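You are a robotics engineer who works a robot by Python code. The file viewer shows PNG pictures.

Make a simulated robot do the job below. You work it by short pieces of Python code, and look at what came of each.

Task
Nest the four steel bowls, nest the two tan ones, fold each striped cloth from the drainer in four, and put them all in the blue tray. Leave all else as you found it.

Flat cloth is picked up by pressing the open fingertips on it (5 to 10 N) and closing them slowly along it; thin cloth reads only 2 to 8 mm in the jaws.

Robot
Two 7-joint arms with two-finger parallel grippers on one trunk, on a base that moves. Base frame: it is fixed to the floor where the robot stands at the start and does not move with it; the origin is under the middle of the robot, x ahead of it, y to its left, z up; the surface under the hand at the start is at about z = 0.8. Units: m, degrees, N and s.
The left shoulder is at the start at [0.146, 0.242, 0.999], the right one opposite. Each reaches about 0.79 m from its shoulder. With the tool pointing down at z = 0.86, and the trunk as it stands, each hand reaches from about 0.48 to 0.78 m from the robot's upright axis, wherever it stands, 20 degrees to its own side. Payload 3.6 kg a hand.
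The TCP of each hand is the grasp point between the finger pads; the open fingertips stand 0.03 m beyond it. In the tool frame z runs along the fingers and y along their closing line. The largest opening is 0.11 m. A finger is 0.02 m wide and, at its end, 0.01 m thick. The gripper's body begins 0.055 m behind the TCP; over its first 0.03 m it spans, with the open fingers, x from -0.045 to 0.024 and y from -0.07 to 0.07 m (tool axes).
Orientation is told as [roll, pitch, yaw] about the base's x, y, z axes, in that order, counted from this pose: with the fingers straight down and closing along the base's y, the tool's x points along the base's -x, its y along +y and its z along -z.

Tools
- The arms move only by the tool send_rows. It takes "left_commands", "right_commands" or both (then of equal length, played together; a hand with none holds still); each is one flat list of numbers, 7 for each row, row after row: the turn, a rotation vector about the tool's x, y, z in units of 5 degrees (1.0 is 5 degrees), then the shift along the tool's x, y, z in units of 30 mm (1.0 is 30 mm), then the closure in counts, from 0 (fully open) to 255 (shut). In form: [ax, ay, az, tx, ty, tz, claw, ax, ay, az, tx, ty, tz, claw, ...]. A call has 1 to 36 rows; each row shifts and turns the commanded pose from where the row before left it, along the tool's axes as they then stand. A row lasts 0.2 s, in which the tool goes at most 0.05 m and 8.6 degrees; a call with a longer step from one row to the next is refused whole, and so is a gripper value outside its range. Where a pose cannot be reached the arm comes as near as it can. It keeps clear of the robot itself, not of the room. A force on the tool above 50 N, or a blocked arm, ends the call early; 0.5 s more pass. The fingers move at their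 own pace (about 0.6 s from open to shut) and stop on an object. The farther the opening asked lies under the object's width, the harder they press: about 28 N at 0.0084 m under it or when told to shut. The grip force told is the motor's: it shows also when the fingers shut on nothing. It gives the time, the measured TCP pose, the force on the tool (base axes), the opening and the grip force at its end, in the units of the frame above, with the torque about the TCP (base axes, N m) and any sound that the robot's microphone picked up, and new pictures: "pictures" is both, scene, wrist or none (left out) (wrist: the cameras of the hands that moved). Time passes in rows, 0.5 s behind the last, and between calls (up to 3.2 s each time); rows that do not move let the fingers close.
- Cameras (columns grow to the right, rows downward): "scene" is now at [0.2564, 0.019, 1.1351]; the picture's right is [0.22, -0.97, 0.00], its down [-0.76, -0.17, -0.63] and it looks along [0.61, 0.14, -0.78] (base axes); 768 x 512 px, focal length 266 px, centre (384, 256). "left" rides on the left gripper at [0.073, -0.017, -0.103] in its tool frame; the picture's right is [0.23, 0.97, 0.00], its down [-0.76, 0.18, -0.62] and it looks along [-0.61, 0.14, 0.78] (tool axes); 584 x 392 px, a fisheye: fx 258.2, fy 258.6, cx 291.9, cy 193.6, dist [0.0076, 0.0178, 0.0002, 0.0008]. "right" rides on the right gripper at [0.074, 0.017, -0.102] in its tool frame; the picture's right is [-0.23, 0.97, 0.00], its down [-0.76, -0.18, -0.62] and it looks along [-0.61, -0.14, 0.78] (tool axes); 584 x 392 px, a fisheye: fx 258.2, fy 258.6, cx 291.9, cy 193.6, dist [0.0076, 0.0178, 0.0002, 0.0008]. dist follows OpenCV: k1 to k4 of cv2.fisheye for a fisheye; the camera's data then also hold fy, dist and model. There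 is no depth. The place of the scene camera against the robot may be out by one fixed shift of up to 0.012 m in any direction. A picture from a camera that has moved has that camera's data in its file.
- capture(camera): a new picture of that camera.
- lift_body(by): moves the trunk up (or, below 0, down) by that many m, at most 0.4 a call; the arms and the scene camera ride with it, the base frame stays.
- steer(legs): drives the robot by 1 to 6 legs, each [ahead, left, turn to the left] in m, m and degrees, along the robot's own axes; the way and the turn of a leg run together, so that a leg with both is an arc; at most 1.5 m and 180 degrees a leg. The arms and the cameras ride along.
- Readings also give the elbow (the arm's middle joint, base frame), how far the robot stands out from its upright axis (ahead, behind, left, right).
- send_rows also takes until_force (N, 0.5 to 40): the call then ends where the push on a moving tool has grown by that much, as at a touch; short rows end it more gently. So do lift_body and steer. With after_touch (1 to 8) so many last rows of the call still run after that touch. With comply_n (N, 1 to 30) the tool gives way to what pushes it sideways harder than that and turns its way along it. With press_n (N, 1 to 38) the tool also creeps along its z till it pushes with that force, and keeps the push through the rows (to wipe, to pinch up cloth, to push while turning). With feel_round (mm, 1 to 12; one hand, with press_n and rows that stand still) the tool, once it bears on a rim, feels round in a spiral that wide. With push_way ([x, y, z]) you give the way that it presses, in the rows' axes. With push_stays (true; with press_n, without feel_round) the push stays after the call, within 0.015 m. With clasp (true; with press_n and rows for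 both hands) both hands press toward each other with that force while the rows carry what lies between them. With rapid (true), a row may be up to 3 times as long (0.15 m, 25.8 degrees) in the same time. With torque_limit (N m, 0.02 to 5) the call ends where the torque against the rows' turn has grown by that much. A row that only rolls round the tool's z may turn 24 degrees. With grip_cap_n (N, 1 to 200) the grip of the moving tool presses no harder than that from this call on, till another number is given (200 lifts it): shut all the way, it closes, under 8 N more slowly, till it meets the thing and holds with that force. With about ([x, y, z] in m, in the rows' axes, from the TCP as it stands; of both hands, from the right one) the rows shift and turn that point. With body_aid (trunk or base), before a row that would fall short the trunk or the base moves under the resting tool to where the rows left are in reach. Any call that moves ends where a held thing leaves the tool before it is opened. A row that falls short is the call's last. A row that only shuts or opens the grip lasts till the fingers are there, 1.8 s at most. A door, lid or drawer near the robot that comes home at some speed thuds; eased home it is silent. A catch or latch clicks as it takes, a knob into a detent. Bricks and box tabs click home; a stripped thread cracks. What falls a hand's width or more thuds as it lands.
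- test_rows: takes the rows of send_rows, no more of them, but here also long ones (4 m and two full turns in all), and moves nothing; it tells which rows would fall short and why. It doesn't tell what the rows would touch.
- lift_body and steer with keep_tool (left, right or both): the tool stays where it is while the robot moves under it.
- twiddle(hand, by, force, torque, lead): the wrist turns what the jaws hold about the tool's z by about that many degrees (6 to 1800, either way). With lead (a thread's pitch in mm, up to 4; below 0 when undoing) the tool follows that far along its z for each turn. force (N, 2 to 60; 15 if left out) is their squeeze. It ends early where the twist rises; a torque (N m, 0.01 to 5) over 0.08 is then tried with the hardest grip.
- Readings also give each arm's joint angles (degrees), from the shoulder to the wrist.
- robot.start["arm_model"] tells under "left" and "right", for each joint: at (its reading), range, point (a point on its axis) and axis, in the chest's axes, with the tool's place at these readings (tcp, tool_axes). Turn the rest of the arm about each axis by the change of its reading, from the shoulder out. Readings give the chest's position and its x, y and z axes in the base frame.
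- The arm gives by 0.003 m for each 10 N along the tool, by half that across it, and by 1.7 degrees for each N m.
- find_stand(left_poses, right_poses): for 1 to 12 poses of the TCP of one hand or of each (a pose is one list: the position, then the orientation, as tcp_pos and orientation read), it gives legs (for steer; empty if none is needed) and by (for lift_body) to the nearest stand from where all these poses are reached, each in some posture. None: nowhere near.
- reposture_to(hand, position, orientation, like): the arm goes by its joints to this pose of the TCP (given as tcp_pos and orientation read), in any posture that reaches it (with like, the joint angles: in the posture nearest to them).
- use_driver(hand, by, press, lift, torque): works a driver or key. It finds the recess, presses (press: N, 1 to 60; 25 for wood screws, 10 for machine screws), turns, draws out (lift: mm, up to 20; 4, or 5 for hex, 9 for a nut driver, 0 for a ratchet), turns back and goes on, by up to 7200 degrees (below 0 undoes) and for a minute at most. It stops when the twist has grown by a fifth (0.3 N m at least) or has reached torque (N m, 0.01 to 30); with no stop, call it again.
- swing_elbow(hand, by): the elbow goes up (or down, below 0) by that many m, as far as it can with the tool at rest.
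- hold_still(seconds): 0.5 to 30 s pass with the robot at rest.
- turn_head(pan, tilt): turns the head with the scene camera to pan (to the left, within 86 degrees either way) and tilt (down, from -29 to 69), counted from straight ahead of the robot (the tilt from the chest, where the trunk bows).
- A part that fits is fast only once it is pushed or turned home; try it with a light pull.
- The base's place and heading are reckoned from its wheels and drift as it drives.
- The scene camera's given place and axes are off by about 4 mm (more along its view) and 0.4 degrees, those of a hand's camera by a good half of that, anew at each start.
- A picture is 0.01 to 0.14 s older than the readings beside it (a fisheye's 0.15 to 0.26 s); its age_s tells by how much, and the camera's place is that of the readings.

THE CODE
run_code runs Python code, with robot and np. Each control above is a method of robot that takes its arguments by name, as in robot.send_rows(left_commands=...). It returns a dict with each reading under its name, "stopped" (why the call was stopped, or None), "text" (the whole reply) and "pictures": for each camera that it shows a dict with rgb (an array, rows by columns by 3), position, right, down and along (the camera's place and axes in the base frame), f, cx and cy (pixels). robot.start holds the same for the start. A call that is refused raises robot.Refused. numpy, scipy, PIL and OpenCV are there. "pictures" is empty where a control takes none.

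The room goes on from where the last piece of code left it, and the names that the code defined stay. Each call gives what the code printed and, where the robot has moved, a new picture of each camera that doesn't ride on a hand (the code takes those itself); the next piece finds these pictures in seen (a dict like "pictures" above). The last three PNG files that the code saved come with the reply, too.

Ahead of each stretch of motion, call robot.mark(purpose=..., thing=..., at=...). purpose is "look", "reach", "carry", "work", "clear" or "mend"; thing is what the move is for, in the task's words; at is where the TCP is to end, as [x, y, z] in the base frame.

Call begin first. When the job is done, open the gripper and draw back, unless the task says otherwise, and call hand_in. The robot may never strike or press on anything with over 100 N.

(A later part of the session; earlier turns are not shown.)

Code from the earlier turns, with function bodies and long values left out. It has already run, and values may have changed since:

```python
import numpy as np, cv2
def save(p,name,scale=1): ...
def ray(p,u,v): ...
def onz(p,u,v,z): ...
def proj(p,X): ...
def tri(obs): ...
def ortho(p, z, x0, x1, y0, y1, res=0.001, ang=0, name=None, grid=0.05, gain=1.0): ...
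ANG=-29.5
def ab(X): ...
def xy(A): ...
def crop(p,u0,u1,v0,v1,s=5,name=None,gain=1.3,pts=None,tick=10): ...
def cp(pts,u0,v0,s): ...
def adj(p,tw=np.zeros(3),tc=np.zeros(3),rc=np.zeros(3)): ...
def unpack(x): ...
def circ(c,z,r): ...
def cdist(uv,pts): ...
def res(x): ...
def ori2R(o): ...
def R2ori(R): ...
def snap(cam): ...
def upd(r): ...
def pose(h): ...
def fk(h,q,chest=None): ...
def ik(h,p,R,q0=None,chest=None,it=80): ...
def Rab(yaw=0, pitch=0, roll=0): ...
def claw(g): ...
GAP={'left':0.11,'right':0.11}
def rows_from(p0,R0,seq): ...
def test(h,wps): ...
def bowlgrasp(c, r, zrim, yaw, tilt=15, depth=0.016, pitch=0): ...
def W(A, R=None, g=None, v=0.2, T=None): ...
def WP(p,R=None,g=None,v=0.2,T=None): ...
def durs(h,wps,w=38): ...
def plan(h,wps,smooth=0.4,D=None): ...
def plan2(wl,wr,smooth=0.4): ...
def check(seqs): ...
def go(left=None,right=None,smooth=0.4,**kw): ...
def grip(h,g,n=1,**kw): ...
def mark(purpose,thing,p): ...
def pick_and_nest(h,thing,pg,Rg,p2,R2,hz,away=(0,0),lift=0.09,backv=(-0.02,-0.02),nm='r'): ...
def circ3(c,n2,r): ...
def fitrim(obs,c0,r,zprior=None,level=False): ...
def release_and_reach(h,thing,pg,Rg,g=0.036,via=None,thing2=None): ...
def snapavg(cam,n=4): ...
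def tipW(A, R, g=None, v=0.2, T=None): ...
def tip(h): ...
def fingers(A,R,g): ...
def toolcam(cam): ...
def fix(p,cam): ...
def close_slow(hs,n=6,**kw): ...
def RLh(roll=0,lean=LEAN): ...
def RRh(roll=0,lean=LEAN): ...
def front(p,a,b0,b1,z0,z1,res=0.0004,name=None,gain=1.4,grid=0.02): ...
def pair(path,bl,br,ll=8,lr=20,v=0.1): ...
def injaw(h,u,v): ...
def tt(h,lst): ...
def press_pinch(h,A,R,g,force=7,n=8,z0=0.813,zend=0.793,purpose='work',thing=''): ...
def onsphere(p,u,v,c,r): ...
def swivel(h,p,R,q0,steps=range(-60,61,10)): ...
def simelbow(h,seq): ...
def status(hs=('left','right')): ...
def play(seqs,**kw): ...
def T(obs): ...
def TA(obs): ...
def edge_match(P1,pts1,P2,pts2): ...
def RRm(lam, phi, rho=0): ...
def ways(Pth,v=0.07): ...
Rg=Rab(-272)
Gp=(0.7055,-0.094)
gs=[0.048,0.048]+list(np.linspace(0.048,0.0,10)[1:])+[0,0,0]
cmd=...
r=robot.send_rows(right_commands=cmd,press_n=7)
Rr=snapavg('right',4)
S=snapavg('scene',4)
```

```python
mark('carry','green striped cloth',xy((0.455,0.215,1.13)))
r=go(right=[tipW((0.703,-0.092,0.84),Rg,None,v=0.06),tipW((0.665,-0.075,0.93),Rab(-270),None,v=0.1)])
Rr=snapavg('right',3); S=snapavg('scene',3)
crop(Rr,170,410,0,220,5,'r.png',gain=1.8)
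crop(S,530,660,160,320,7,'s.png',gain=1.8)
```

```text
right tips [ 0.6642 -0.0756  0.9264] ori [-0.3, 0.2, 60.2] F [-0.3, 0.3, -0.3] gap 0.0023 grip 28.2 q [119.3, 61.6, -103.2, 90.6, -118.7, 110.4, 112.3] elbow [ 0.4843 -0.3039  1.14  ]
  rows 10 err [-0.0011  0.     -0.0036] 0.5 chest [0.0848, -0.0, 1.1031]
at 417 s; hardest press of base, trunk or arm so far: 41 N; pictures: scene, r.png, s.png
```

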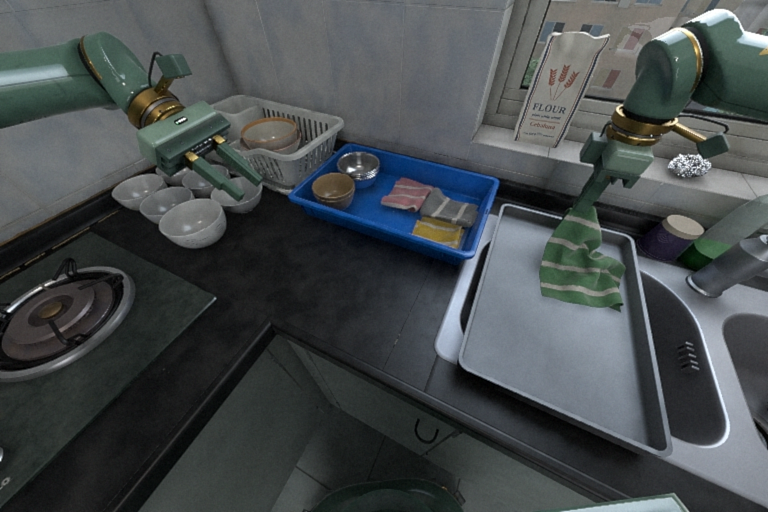

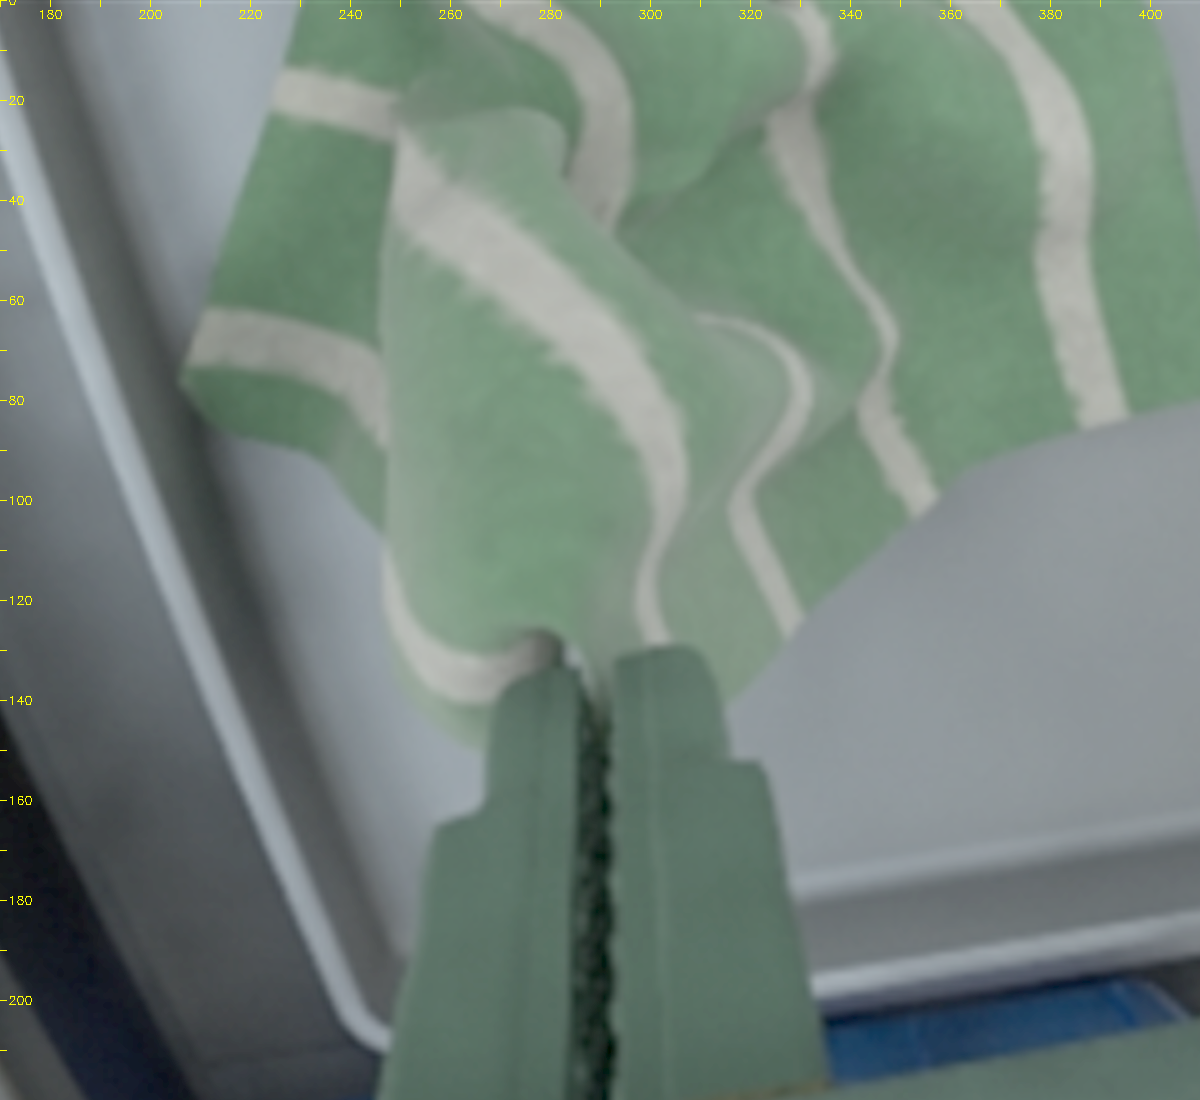

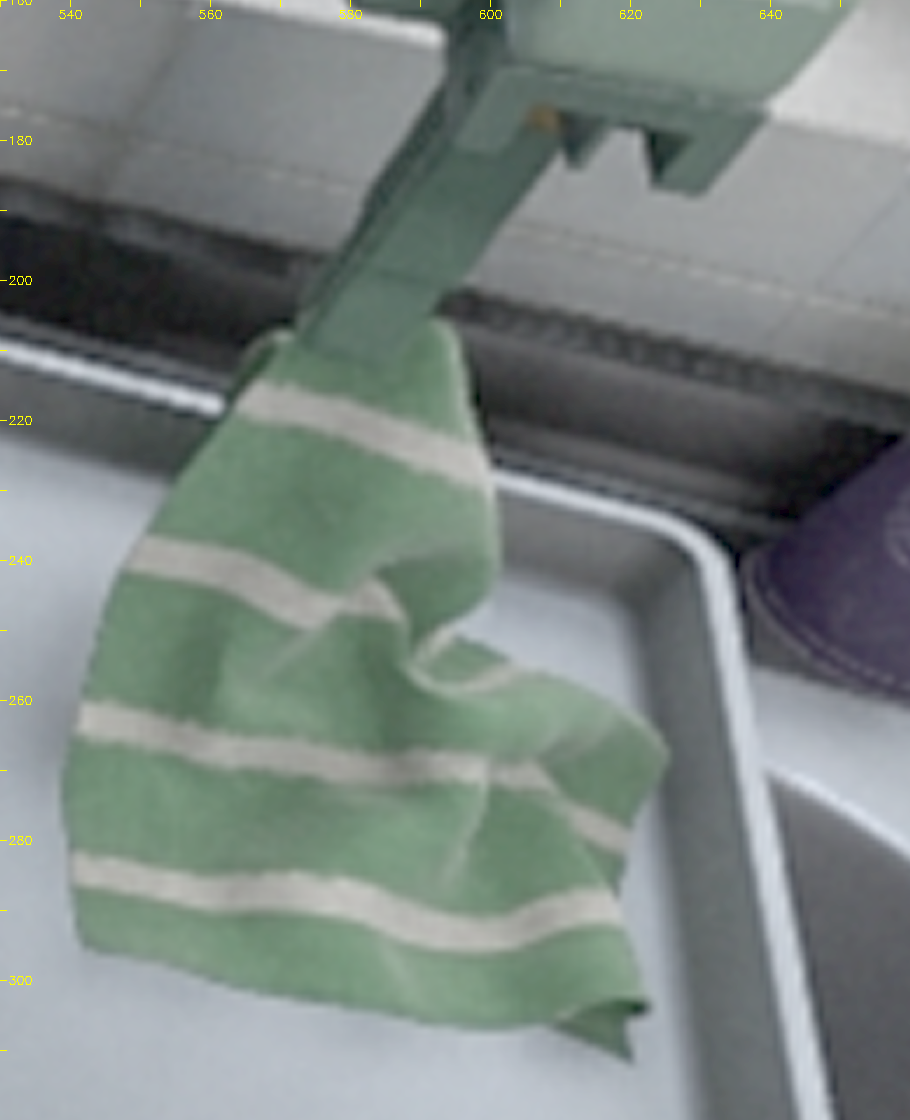

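```python
wr=[tipW((0.585,-0.04,1.05),Rab(-268),None,T=1.3),tipW((0.49,0.06,1.118),Rab(-266,2),None,T=1.4),tipW((0.452,0.16,1.122),Rab(-266,3),None,T=1.2),tipW((0.448,0.215,1.122),Rab(-266,3),None,T=1.3)]
wl=[tipW((0.409,0.421,0.975),Rab(90,-50),0.03,T=2.0),tipW((0.41,0.385,0.96),Rab(92,-70),0.032,T=3.2)]
print(tt('right',[((0.585,-0.04,1.05),Rab(-268)),((0.49,0.06,1.118),Rab(-266,2)),((0.448,0.215,1.122),Rab(-266,3))]))
mark('carry','green striped cloth',xy((0.448,0.215,1.122)))
r=go(left=wl,right=wr)
```

```text
every row is in reach
left tips [0.4101 0.3856 0.9603] ori [-0.2, 69.8, 62.3] F [0.1, -0.4, 0.1] gap 0.0309 grip 0.0 q [105.0, 36.4, -105.8, 61.3, -46.9, 108.2, -137.7] elbow [0.1248 0.5348 1.0952]
right tips [0.4477 0.2152 1.1235] ori [0.0, -2.9, 64.7] F [-0.1, 0.3, -0.5] gap 0.0023 grip 28.6 q [134.3, 14.5, -87.2, 79.3, -107.8, 127.8, 139.0] elbow [ 0.465  -0.0726  1.2561]
  rows 28 err [0.0004 0.0005 0.0004] 0.2 chest [0.0851, 0.0003, 1.1011]
  rows 28 err [-0.0001  0.0004  0.0015] 0.2 chest [0.0851, 0.0003, 1.1011]
at 423 s; hardest press of base, trunk or arm so far: 41 N; pictures: scene
```

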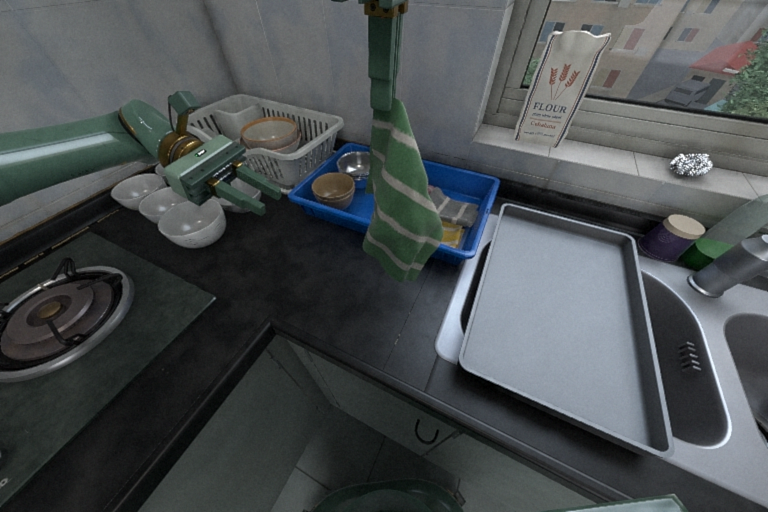

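```python
S=snapavg('scene',3); L=snapavg('left',4); Rr=snapavg('right',3)
crop(S,300,450,90,310,5,'s.png',gain=1.9)
crop(L,200,380,0,160,6,'l.png',gain=1.9)
crop(Rr,180,380,0,190,5,'r.png',gain=1.9)
```

```text
at 423 s; hardest press of base, trunk or arm so far: 41 N; pictures: s.png, l.png, r.png
```

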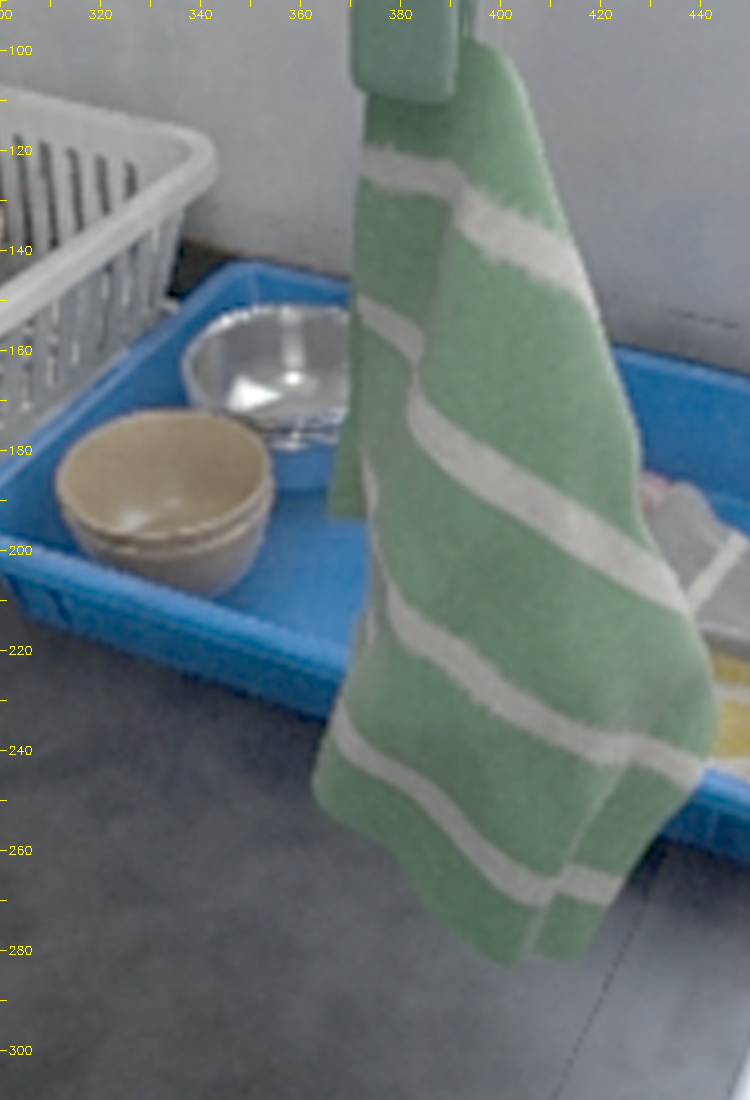

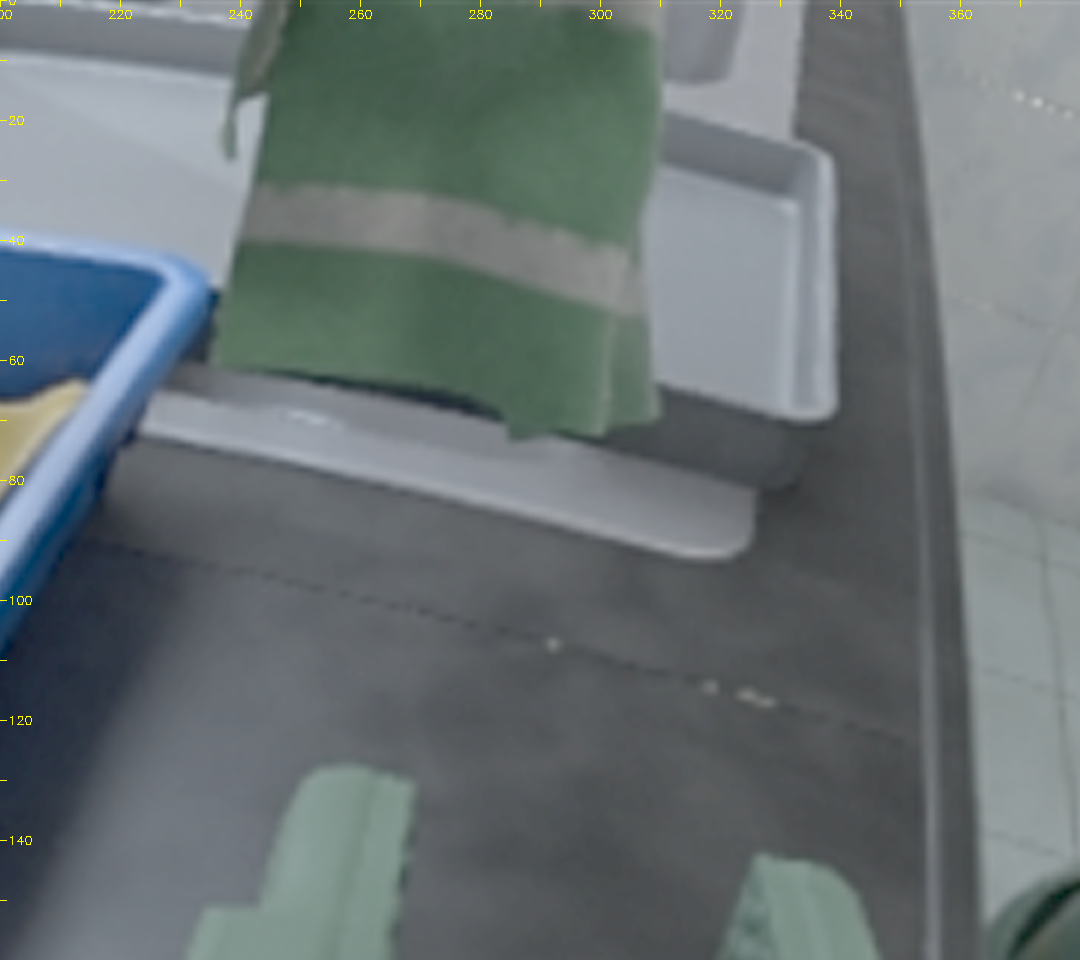

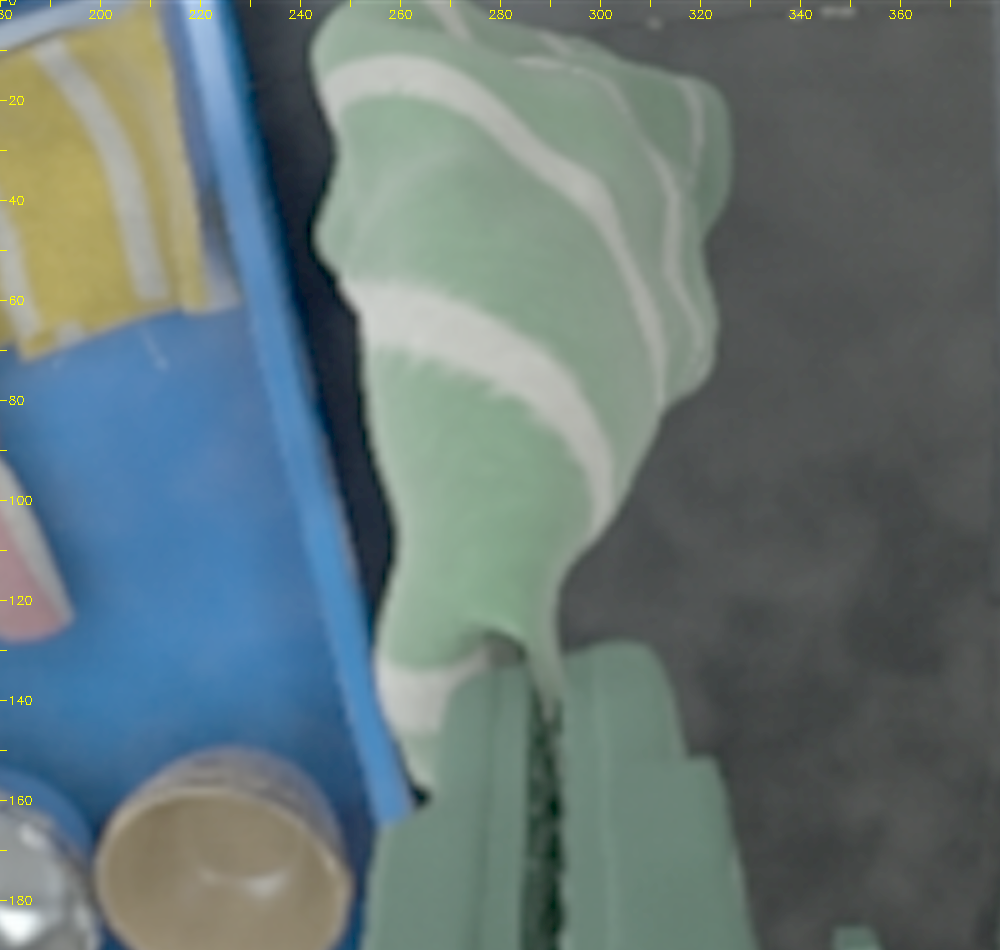

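```python
S=snapavg('scene',4); L=snapavg('left',5)
crop(S,350,400,90,260,7,'s.png',gain=2.2)
crop(L,220,280,0,80,12,'l.png',gain=2.2)
c2=TA([(S,366,194),(L,238,26.5)]); print(np.linalg.norm(c2-tip('right')))
for r_ in (0.18,0.19,0.2,0.21): print(r_,onsphere(L,235,61,tip('right'),r_))
TA([(S,363,247),(L,300,73)])
TA([(S,367,234),(L,302,46)])
```

```text
[0.4798 0.2591 0.9721] [[-0.3, 0.7], [-0.7, -1.0]]
0.16086506466840186
0.18 [0.4652 0.3156 0.968 ]
0.19 [0.473  0.2831 0.9479]
0.2 [0.4798 0.2543 0.93  ]
0.21 [0.4846 0.2343 0.9177]
[0.4135 0.2351 0.922 ] [[-0.9, 1.1], [-1.4, -1.6]]
[0.4182 0.2277 0.9507] [[-0.5, 0.7], [-0.7, -0.9]]
at 423 s; hardest press of base, trunk or arm so far: 41 N; pictures: s.png, l.png
```

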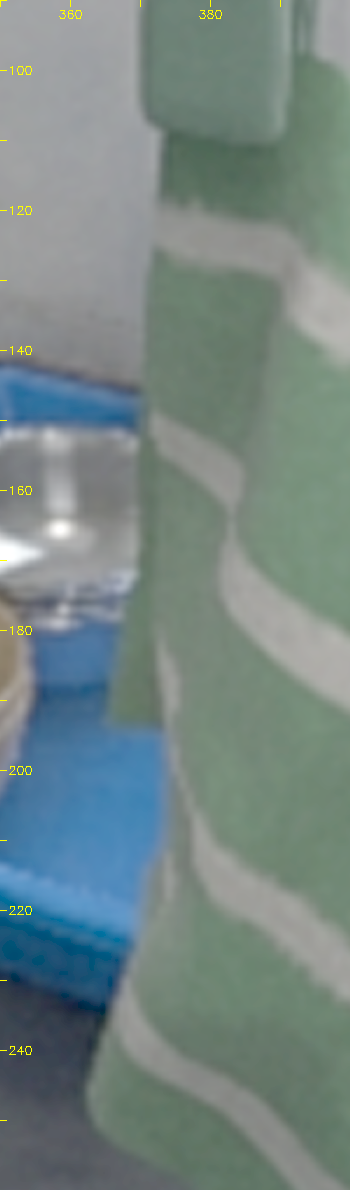

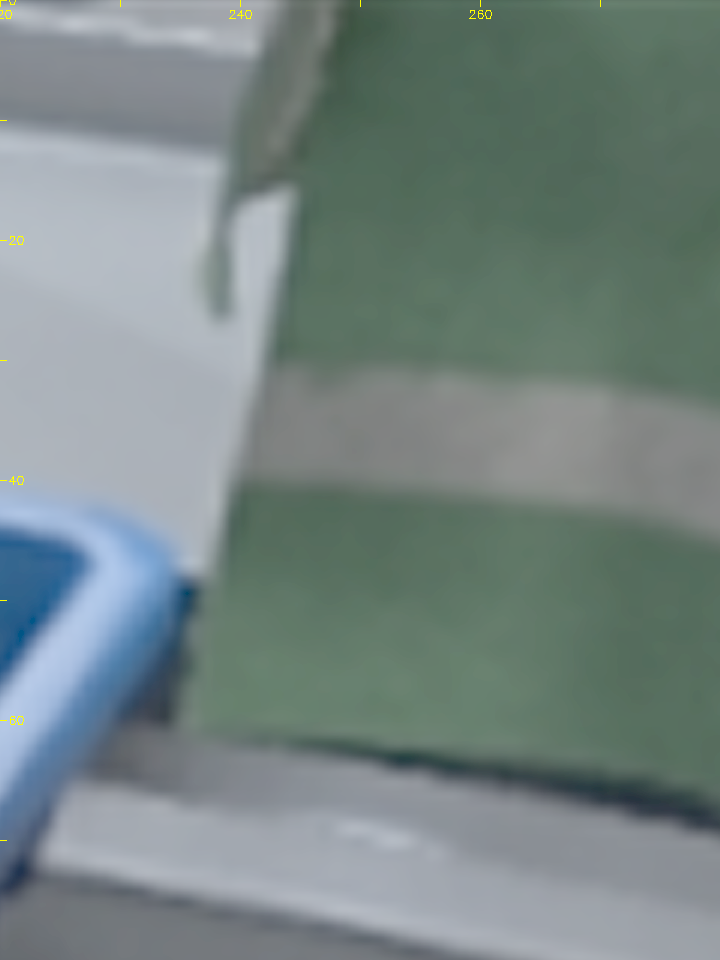

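```python
Rg=Rab(92,-77); xt,yt,zt=[ab(Rg[:,i]) for i in range(3)]
G=np.array([0.481,0.236,0.972]); P=G-0.048*zt
print(P,tt('left',[(P,Rg),(G,Rg)]))
mark('reach','green striped cloth',xy(G))
r=go(left=[tipW(P,Rg,0.026,T=1.5)])
S=snapavg('scene',4); L=snapavg('left',5)
crop(S,310,430,130,250,9,'s.png',gain=2.1)
crop(L,220,380,40,200,6,'l.png',gain=2.1)
```

```text
[0.4794 0.2827 0.9828] every row is in reach
left tips [0.4793 0.2823 0.9829] ori [0.3, 77.3, 62.8] F [0.1, -0.4, -0.5] gap 0.025 grip 0.1 q [100.9, 22.4, -99.5, 56.3, -37.6, 98.1, -128.4] elbow [0.1855 0.4886 1.0799]
  rows 10 err [-0.0002 -0.0004 -0.    ] 0.3 chest [0.0846, -0.0001, 1.103]
at 426 s; hardest press of base, trunk or arm so far: 41 N; pictures: scene, s.png, l.png
```

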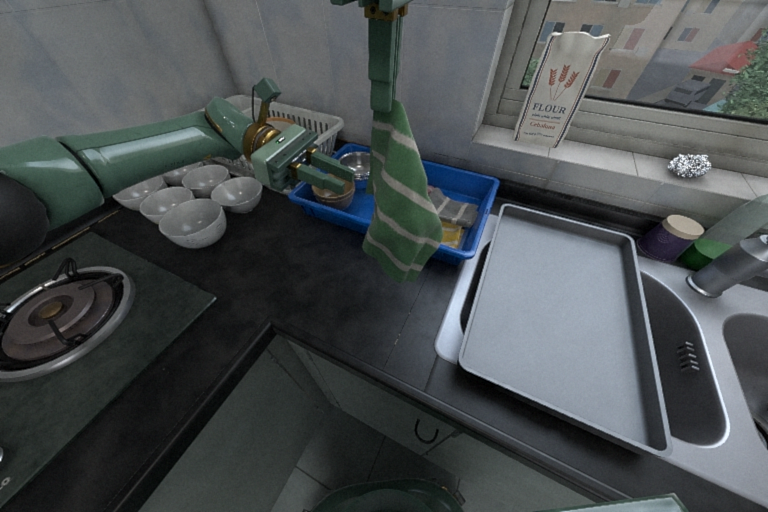

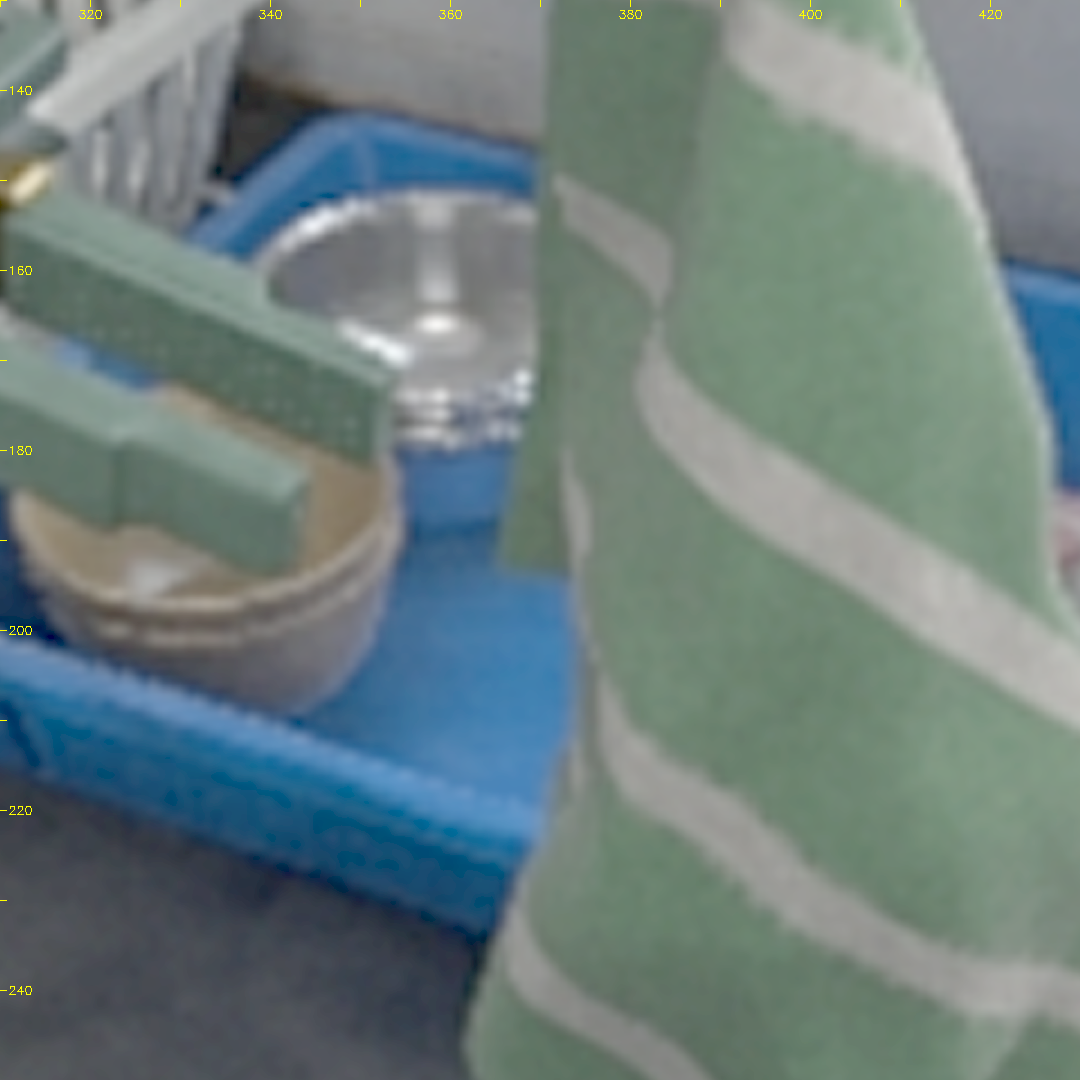

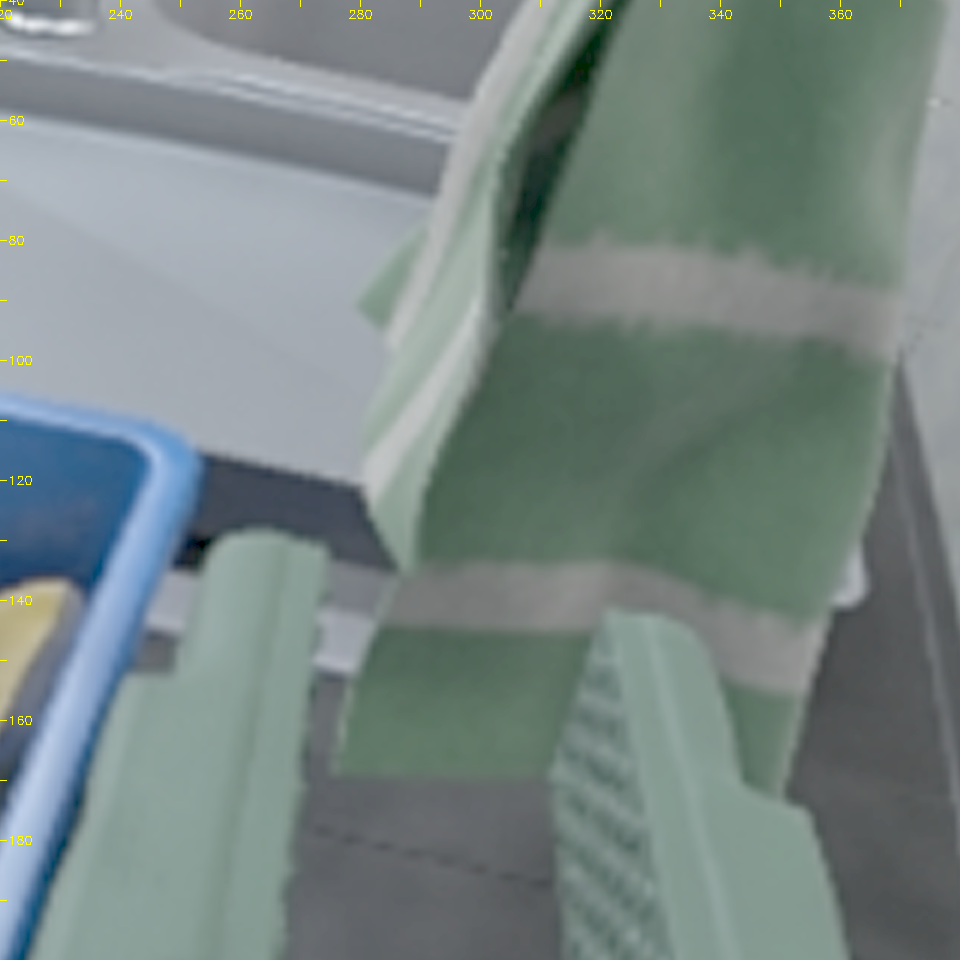

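```python
p,Rm=pose('left')[:2]
def TT(obs):
    c=TA(obs); print('   tool',np.round(Rm.T@(xy(c)-p),4)); return c
print('corner');c2=TT([(S,365.5,193),(L,288,135)])
print('F stripe4 end');TT([(S,374,186),(L,307,88)])
print('F stripe5 end');TT([(S,374,215),(L,285,140)])
for (u,v) in ((281,120),(303,85)):
    print((u,v),[np.round(Rm.T@(onz(L,u,v,z)-p),4).tolist() for z in (1.0,0.99,0.98,0.97,0.96)])
for r_ in (0.195,0.2,0.205): print(onsphere(L,276,169,tip('right'),r_))
```

```text
corner
[0.4833 0.2599 0.9753] [[0.6, -0.6], [1.2, 1.8]]
   tool [-0.0025 -0.0032  0.0536]
F stripe4 end
[0.477  0.2394 1.0003] [[1.4, -1.8], [2.4, 4.3]]
   tool [0.0264 0.0039 0.0679]
F stripe5 end
[0.4778 0.238  0.947 ] [[3.5, -3.4], [5.7, 8.3]]
   tool [-0.0253  0.003   0.081 ]
(281, 120) [[0.0176, -0.012, 0.0303], [0.011, -0.0113, 0.0465], [0.0044, -0.0105, 0.0626], [-0.0022, -0.0097, 0.0788], [-0.0088, -0.0089, 0.095]]
(303, 85) [[0.0281, -0.0006, 0.0769], [0.0228, 0.0016, 0.0988], [0.0175, 0.0038, 0.1207], [0.0121, 0.006, 0.1426], [0.0068, 0.0082, 0.1645]]
[0.4858 0.2535 0.9362]
[0.4855 0.2472 0.9298]
[0.4851 0.2413 0.9237]
at 426 s; hardest press of base, trunk or arm so far: 41 N; pictures: none, as the robot has not moved
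```

```python
P1=P-0.005*yt+0.018*zt+0.003*xt; G=P-0.008*yt+0.046*zt+0.003*xt
mark('reach','green striped cloth',xy(G))
r=go(left=[tipW(P1,Rg,0.025,T=0.5),tipW(G,Rg,0.025,T=0.7)])
S=snapavg('scene',4); L=snapavg('left',5)
crop(S,310,430,130,250,9,'s.png',gain=2.1)
crop(L,230,380,60,220,6,'l.png',gain=2.1)
```

```text
left tips [0.4883 0.2388 0.9756] ori [1.0, 76.8, 63.6] F [0.1, -0.4, -0.1] gap 0.025 grip 0.2 q [100.9, 19.5, -100.6, 60.0, -33.6, 89.4, -124.3] elbow [0.1962 0.4774 1.0801]
  rows 8 err [-0.      0.0014  0.0003] 0.3 chest [0.0844, -0.0001, 1.1034]
at 428 s; hardest press of base, trunk or arm so far: 41 N; pictures: scene, s.png, l.png
```

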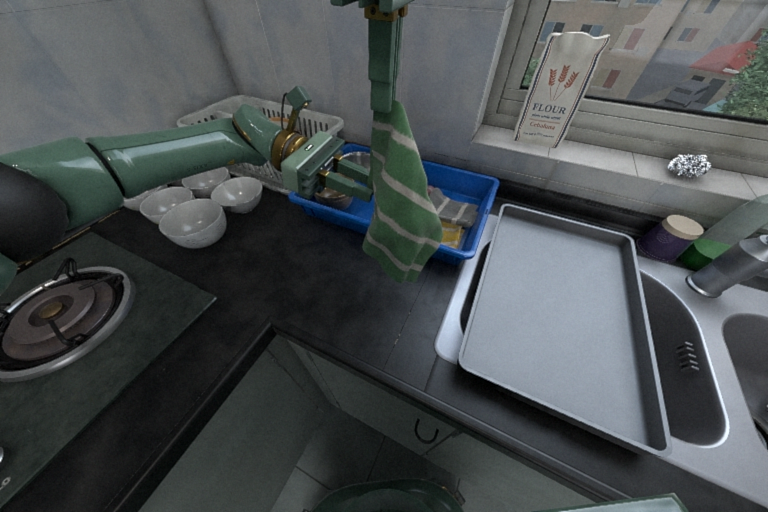

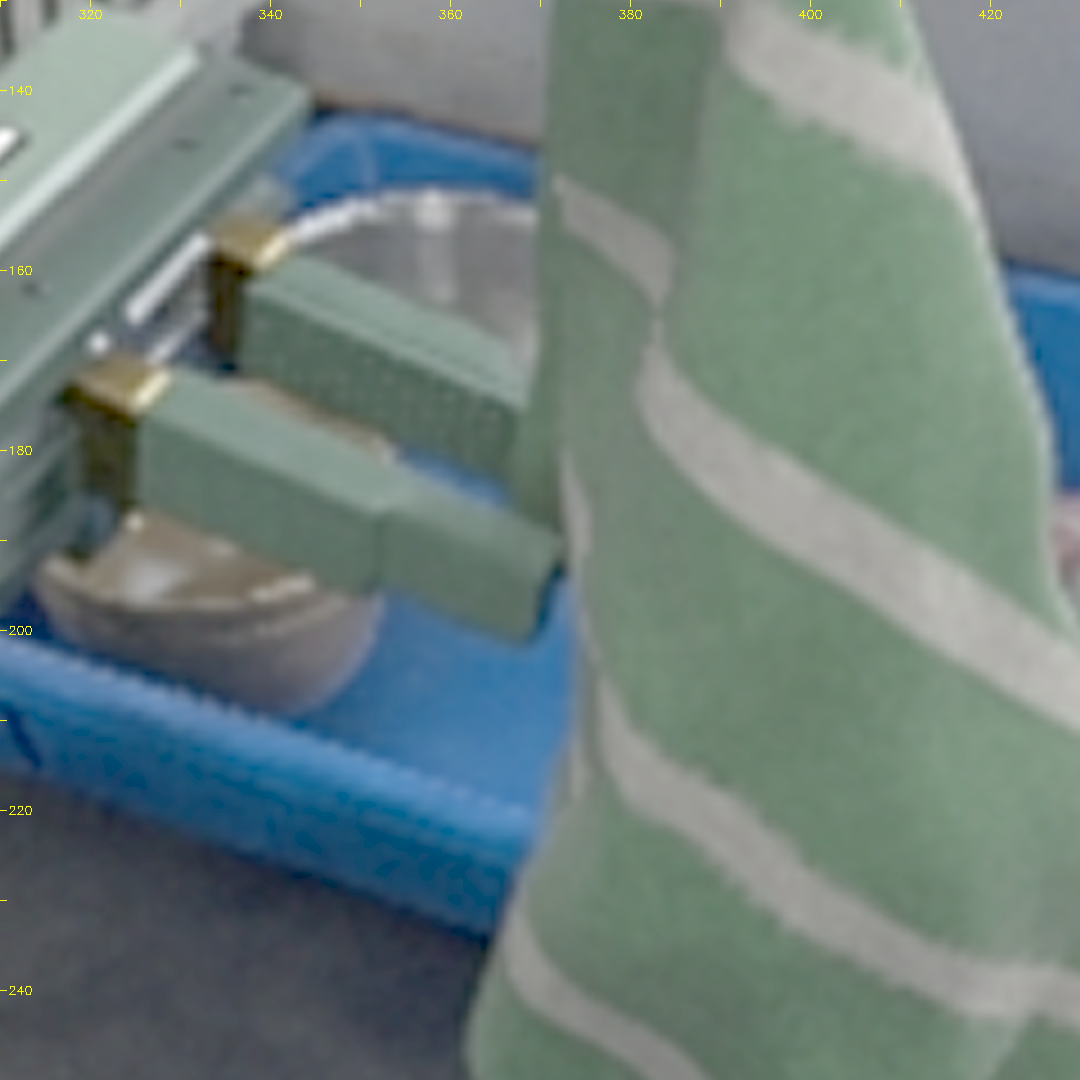

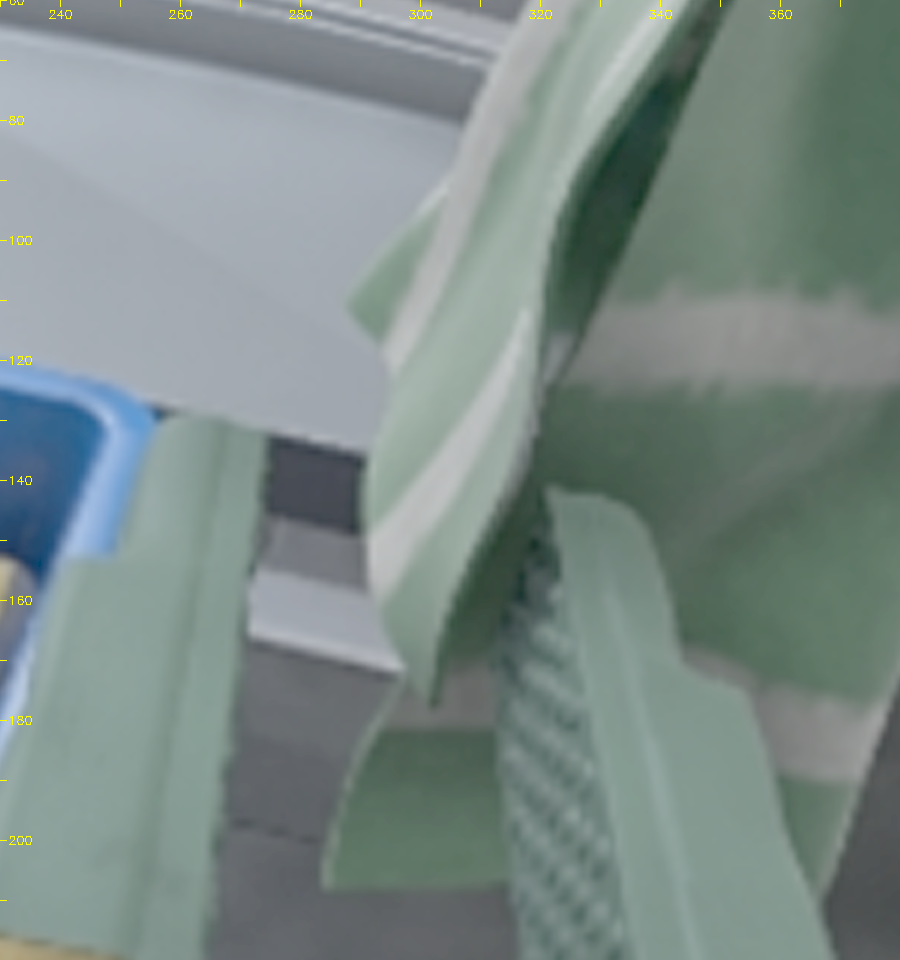

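```python
mark('work','green striped cloth',xy(G))
r=close_slow('left',4)
S=snapavg('scene',4); L=snapavg('left',5)
crop(S,310,430,130,250,9,'s.png',gain=2.1)
crop(L,230,380,60,220,6,'l.png',gain=2.1)
print(np.linalg.norm(tip('left')-tip('right')))
```

```text
left tips [0.4887 0.238  0.9756] ori [0.3, 76.8, 62.8] F [0.1, -0.6, 0.2] gap 0.0019 grip 28.2 q [100.8, 19.4, -100.4, 59.9, -33.7, 89.3, -124.3] elbow [0.1969 0.4767 1.0801]
0.1552873718554789
at 430 s; hardest press of base, trunk or arm so far: 41 N; pictures: scene, s.png, l.png
```

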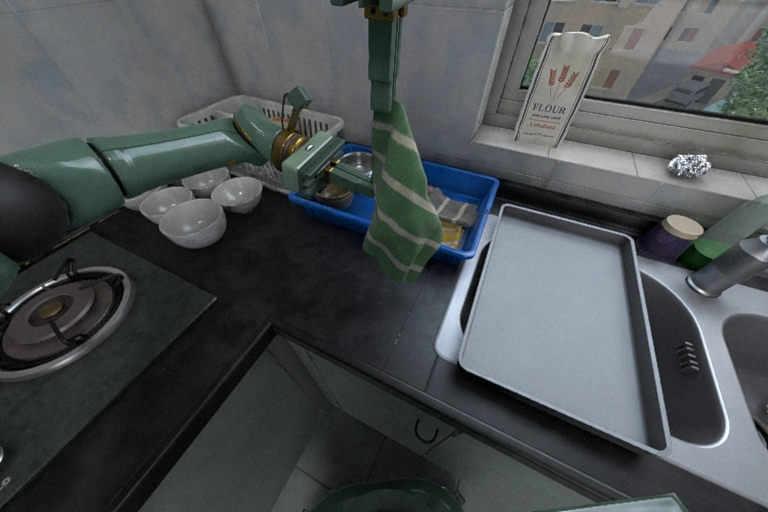

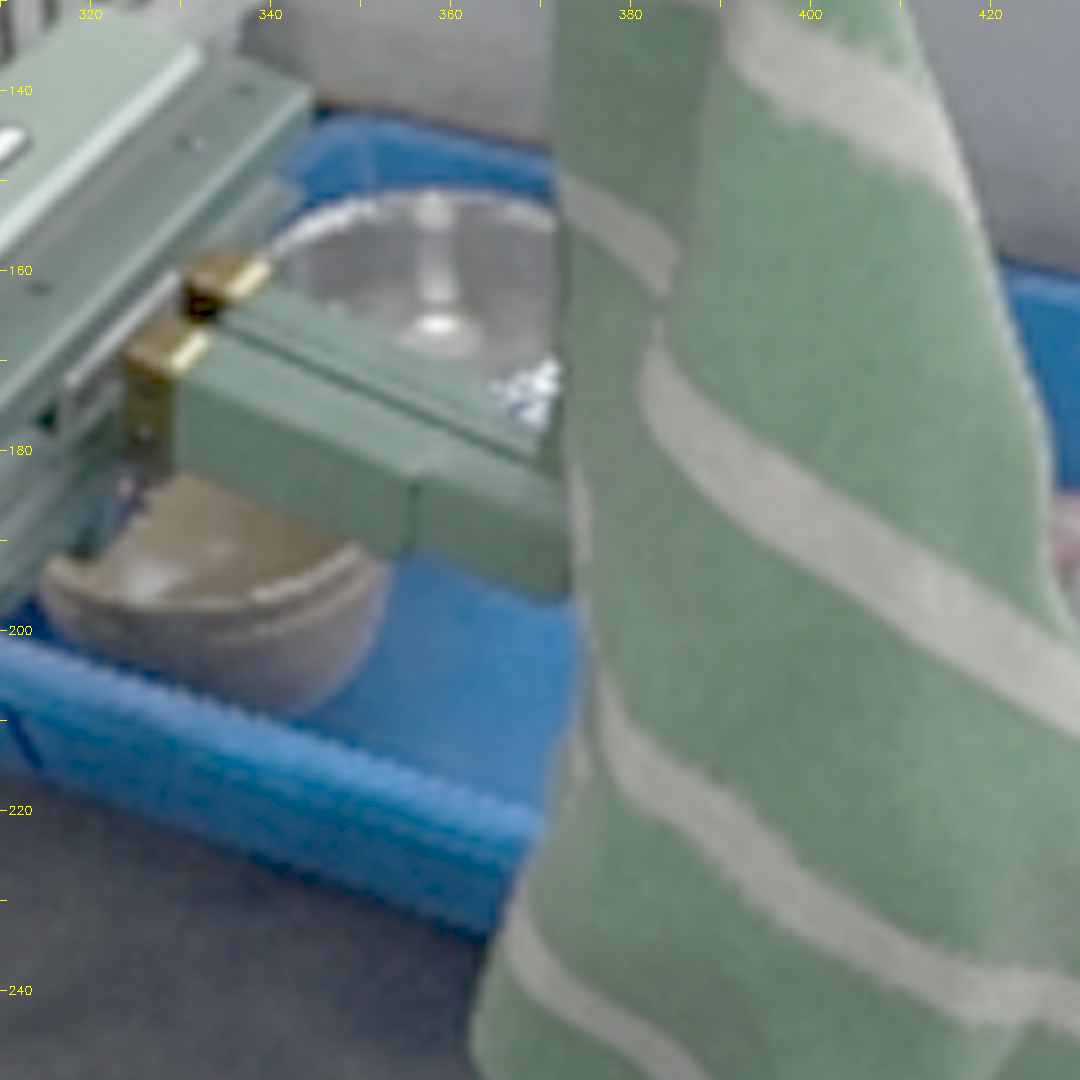

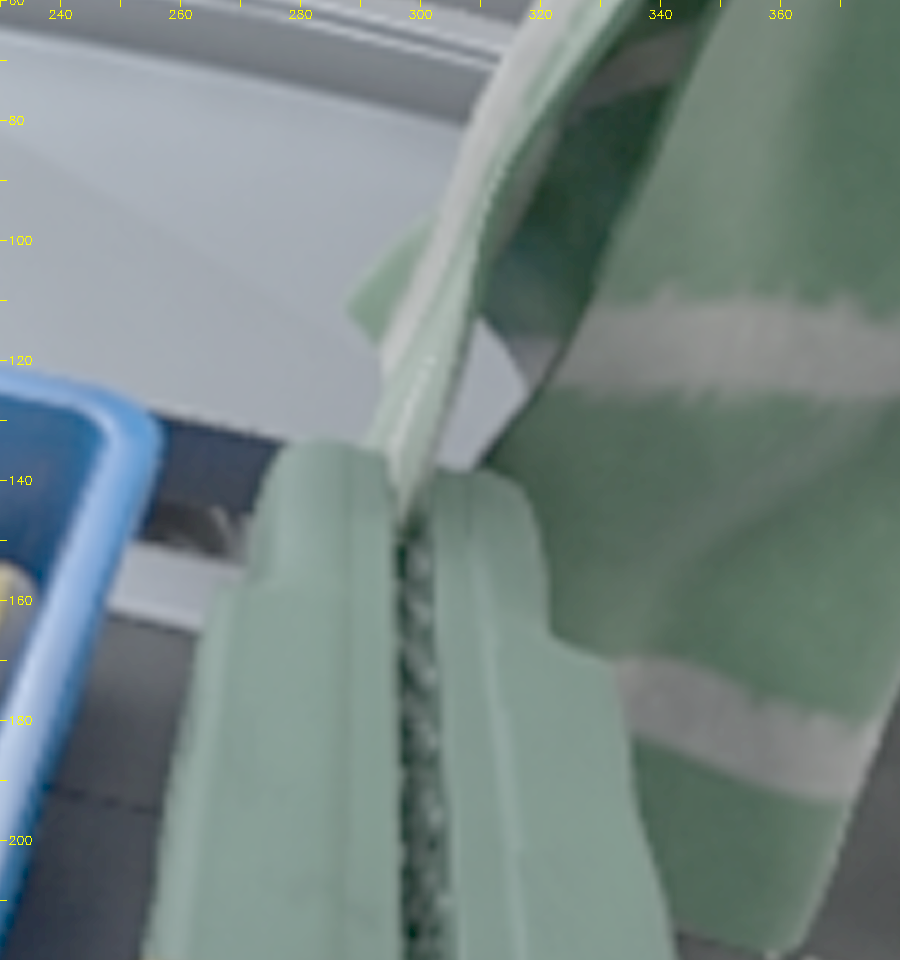

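```python
bl,br=0.355,0.188
wl=[tipW((0.478,0.285,1.005),Rab(92,-58),None,T=1.6),tipW((0.46,0.33,1.038),Rab(91,-36),None,T=1.5),tipW((0.445,bl,1.053),RLh(0,15),None,T=1.7)]
wr=[tipW((0.447,0.205,1.11),Rab(-208,0),None,T=1.6),tipW((0.446,0.195,1.072),Rab(-149,-4),None,T=1.5),tipW((0.445,br,1.02),RRh(0,12),None,T=1.7)]
mark('work','green striped cloth',xy((0.445,bl,1.053)))
r=go(left=wl,right=wr)
```

```text
left tips [0.4448 0.3553 1.053 ] ori [-0.2, 15.2, 60.6] F [-0.2, -0.7, -0.1] gap 0.0019 grip 28.1 q [140.0, 18.0, -121.9, 70.6, -67.2, 99.9, -110.2] elbow [0.1561 0.449  1.267 ]
right tips [0.4447 0.1878 1.0196] ori [-0.1, 12.5, -119.5] F [-0.2, 1.0, 0.3] gap 0.0021 grip 28.0 q [126.4, 29.7, -91.9, 106.9, -101.6, 97.6, -12.6] elbow [ 0.502  -0.1422  1.2081]
  rows 27 err [-0.      0.0005  0.    ] 0.3 chest [0.0847, 0.0001, 1.1022]
  rows 27 err [-0.0004 -0.0003 -0.0004] 0.5 chest [0.0847, 0.0001, 1.1022]
at 435 s; hardest press of base, trunk or arm so far: 41 N; pictures: scene
```

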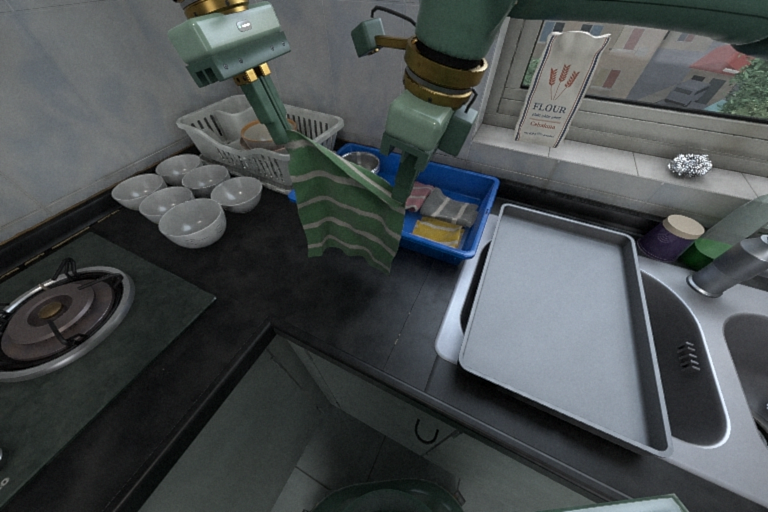

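```python
S=snapavg('scene',3); L=snapavg('left',3); Rr=snapavg('right',3)
crop(S,250,480,90,330,4,'s.png',gain=2.0)
crop(L,220,380,0,190,5,'l.png',gain=2.0)
crop(Rr,200,360,0,190,5,'r.png',gain=2.0)
status()
```

```text
left tips [0.4448 0.3553 1.053 ] ori [-0.2, 15.2, 60.6] F [-0.2, -0.7, -0.1] gap 0.0019 grip 28.1 q [140.0, 18.0, -121.9, 70.6, -67.2, 99.9, -110.2] elbow [0.1561 0.449  1.267 ]
right tips [0.4447 0.1878 1.0196] ori [-0.1, 12.5, -119.5] F [-0.2, 1.0, 0.3] gap 0.0021 grip 28.0 q [126.4, 29.7, -91.9, 106.9, -101.6, 97.6, -12.6] elbow [ 0.502  -0.1422  1.2081]
at 436 s; hardest press of base, trunk or arm so far: 41 N; pictures: s.png, l.png, r.png
```

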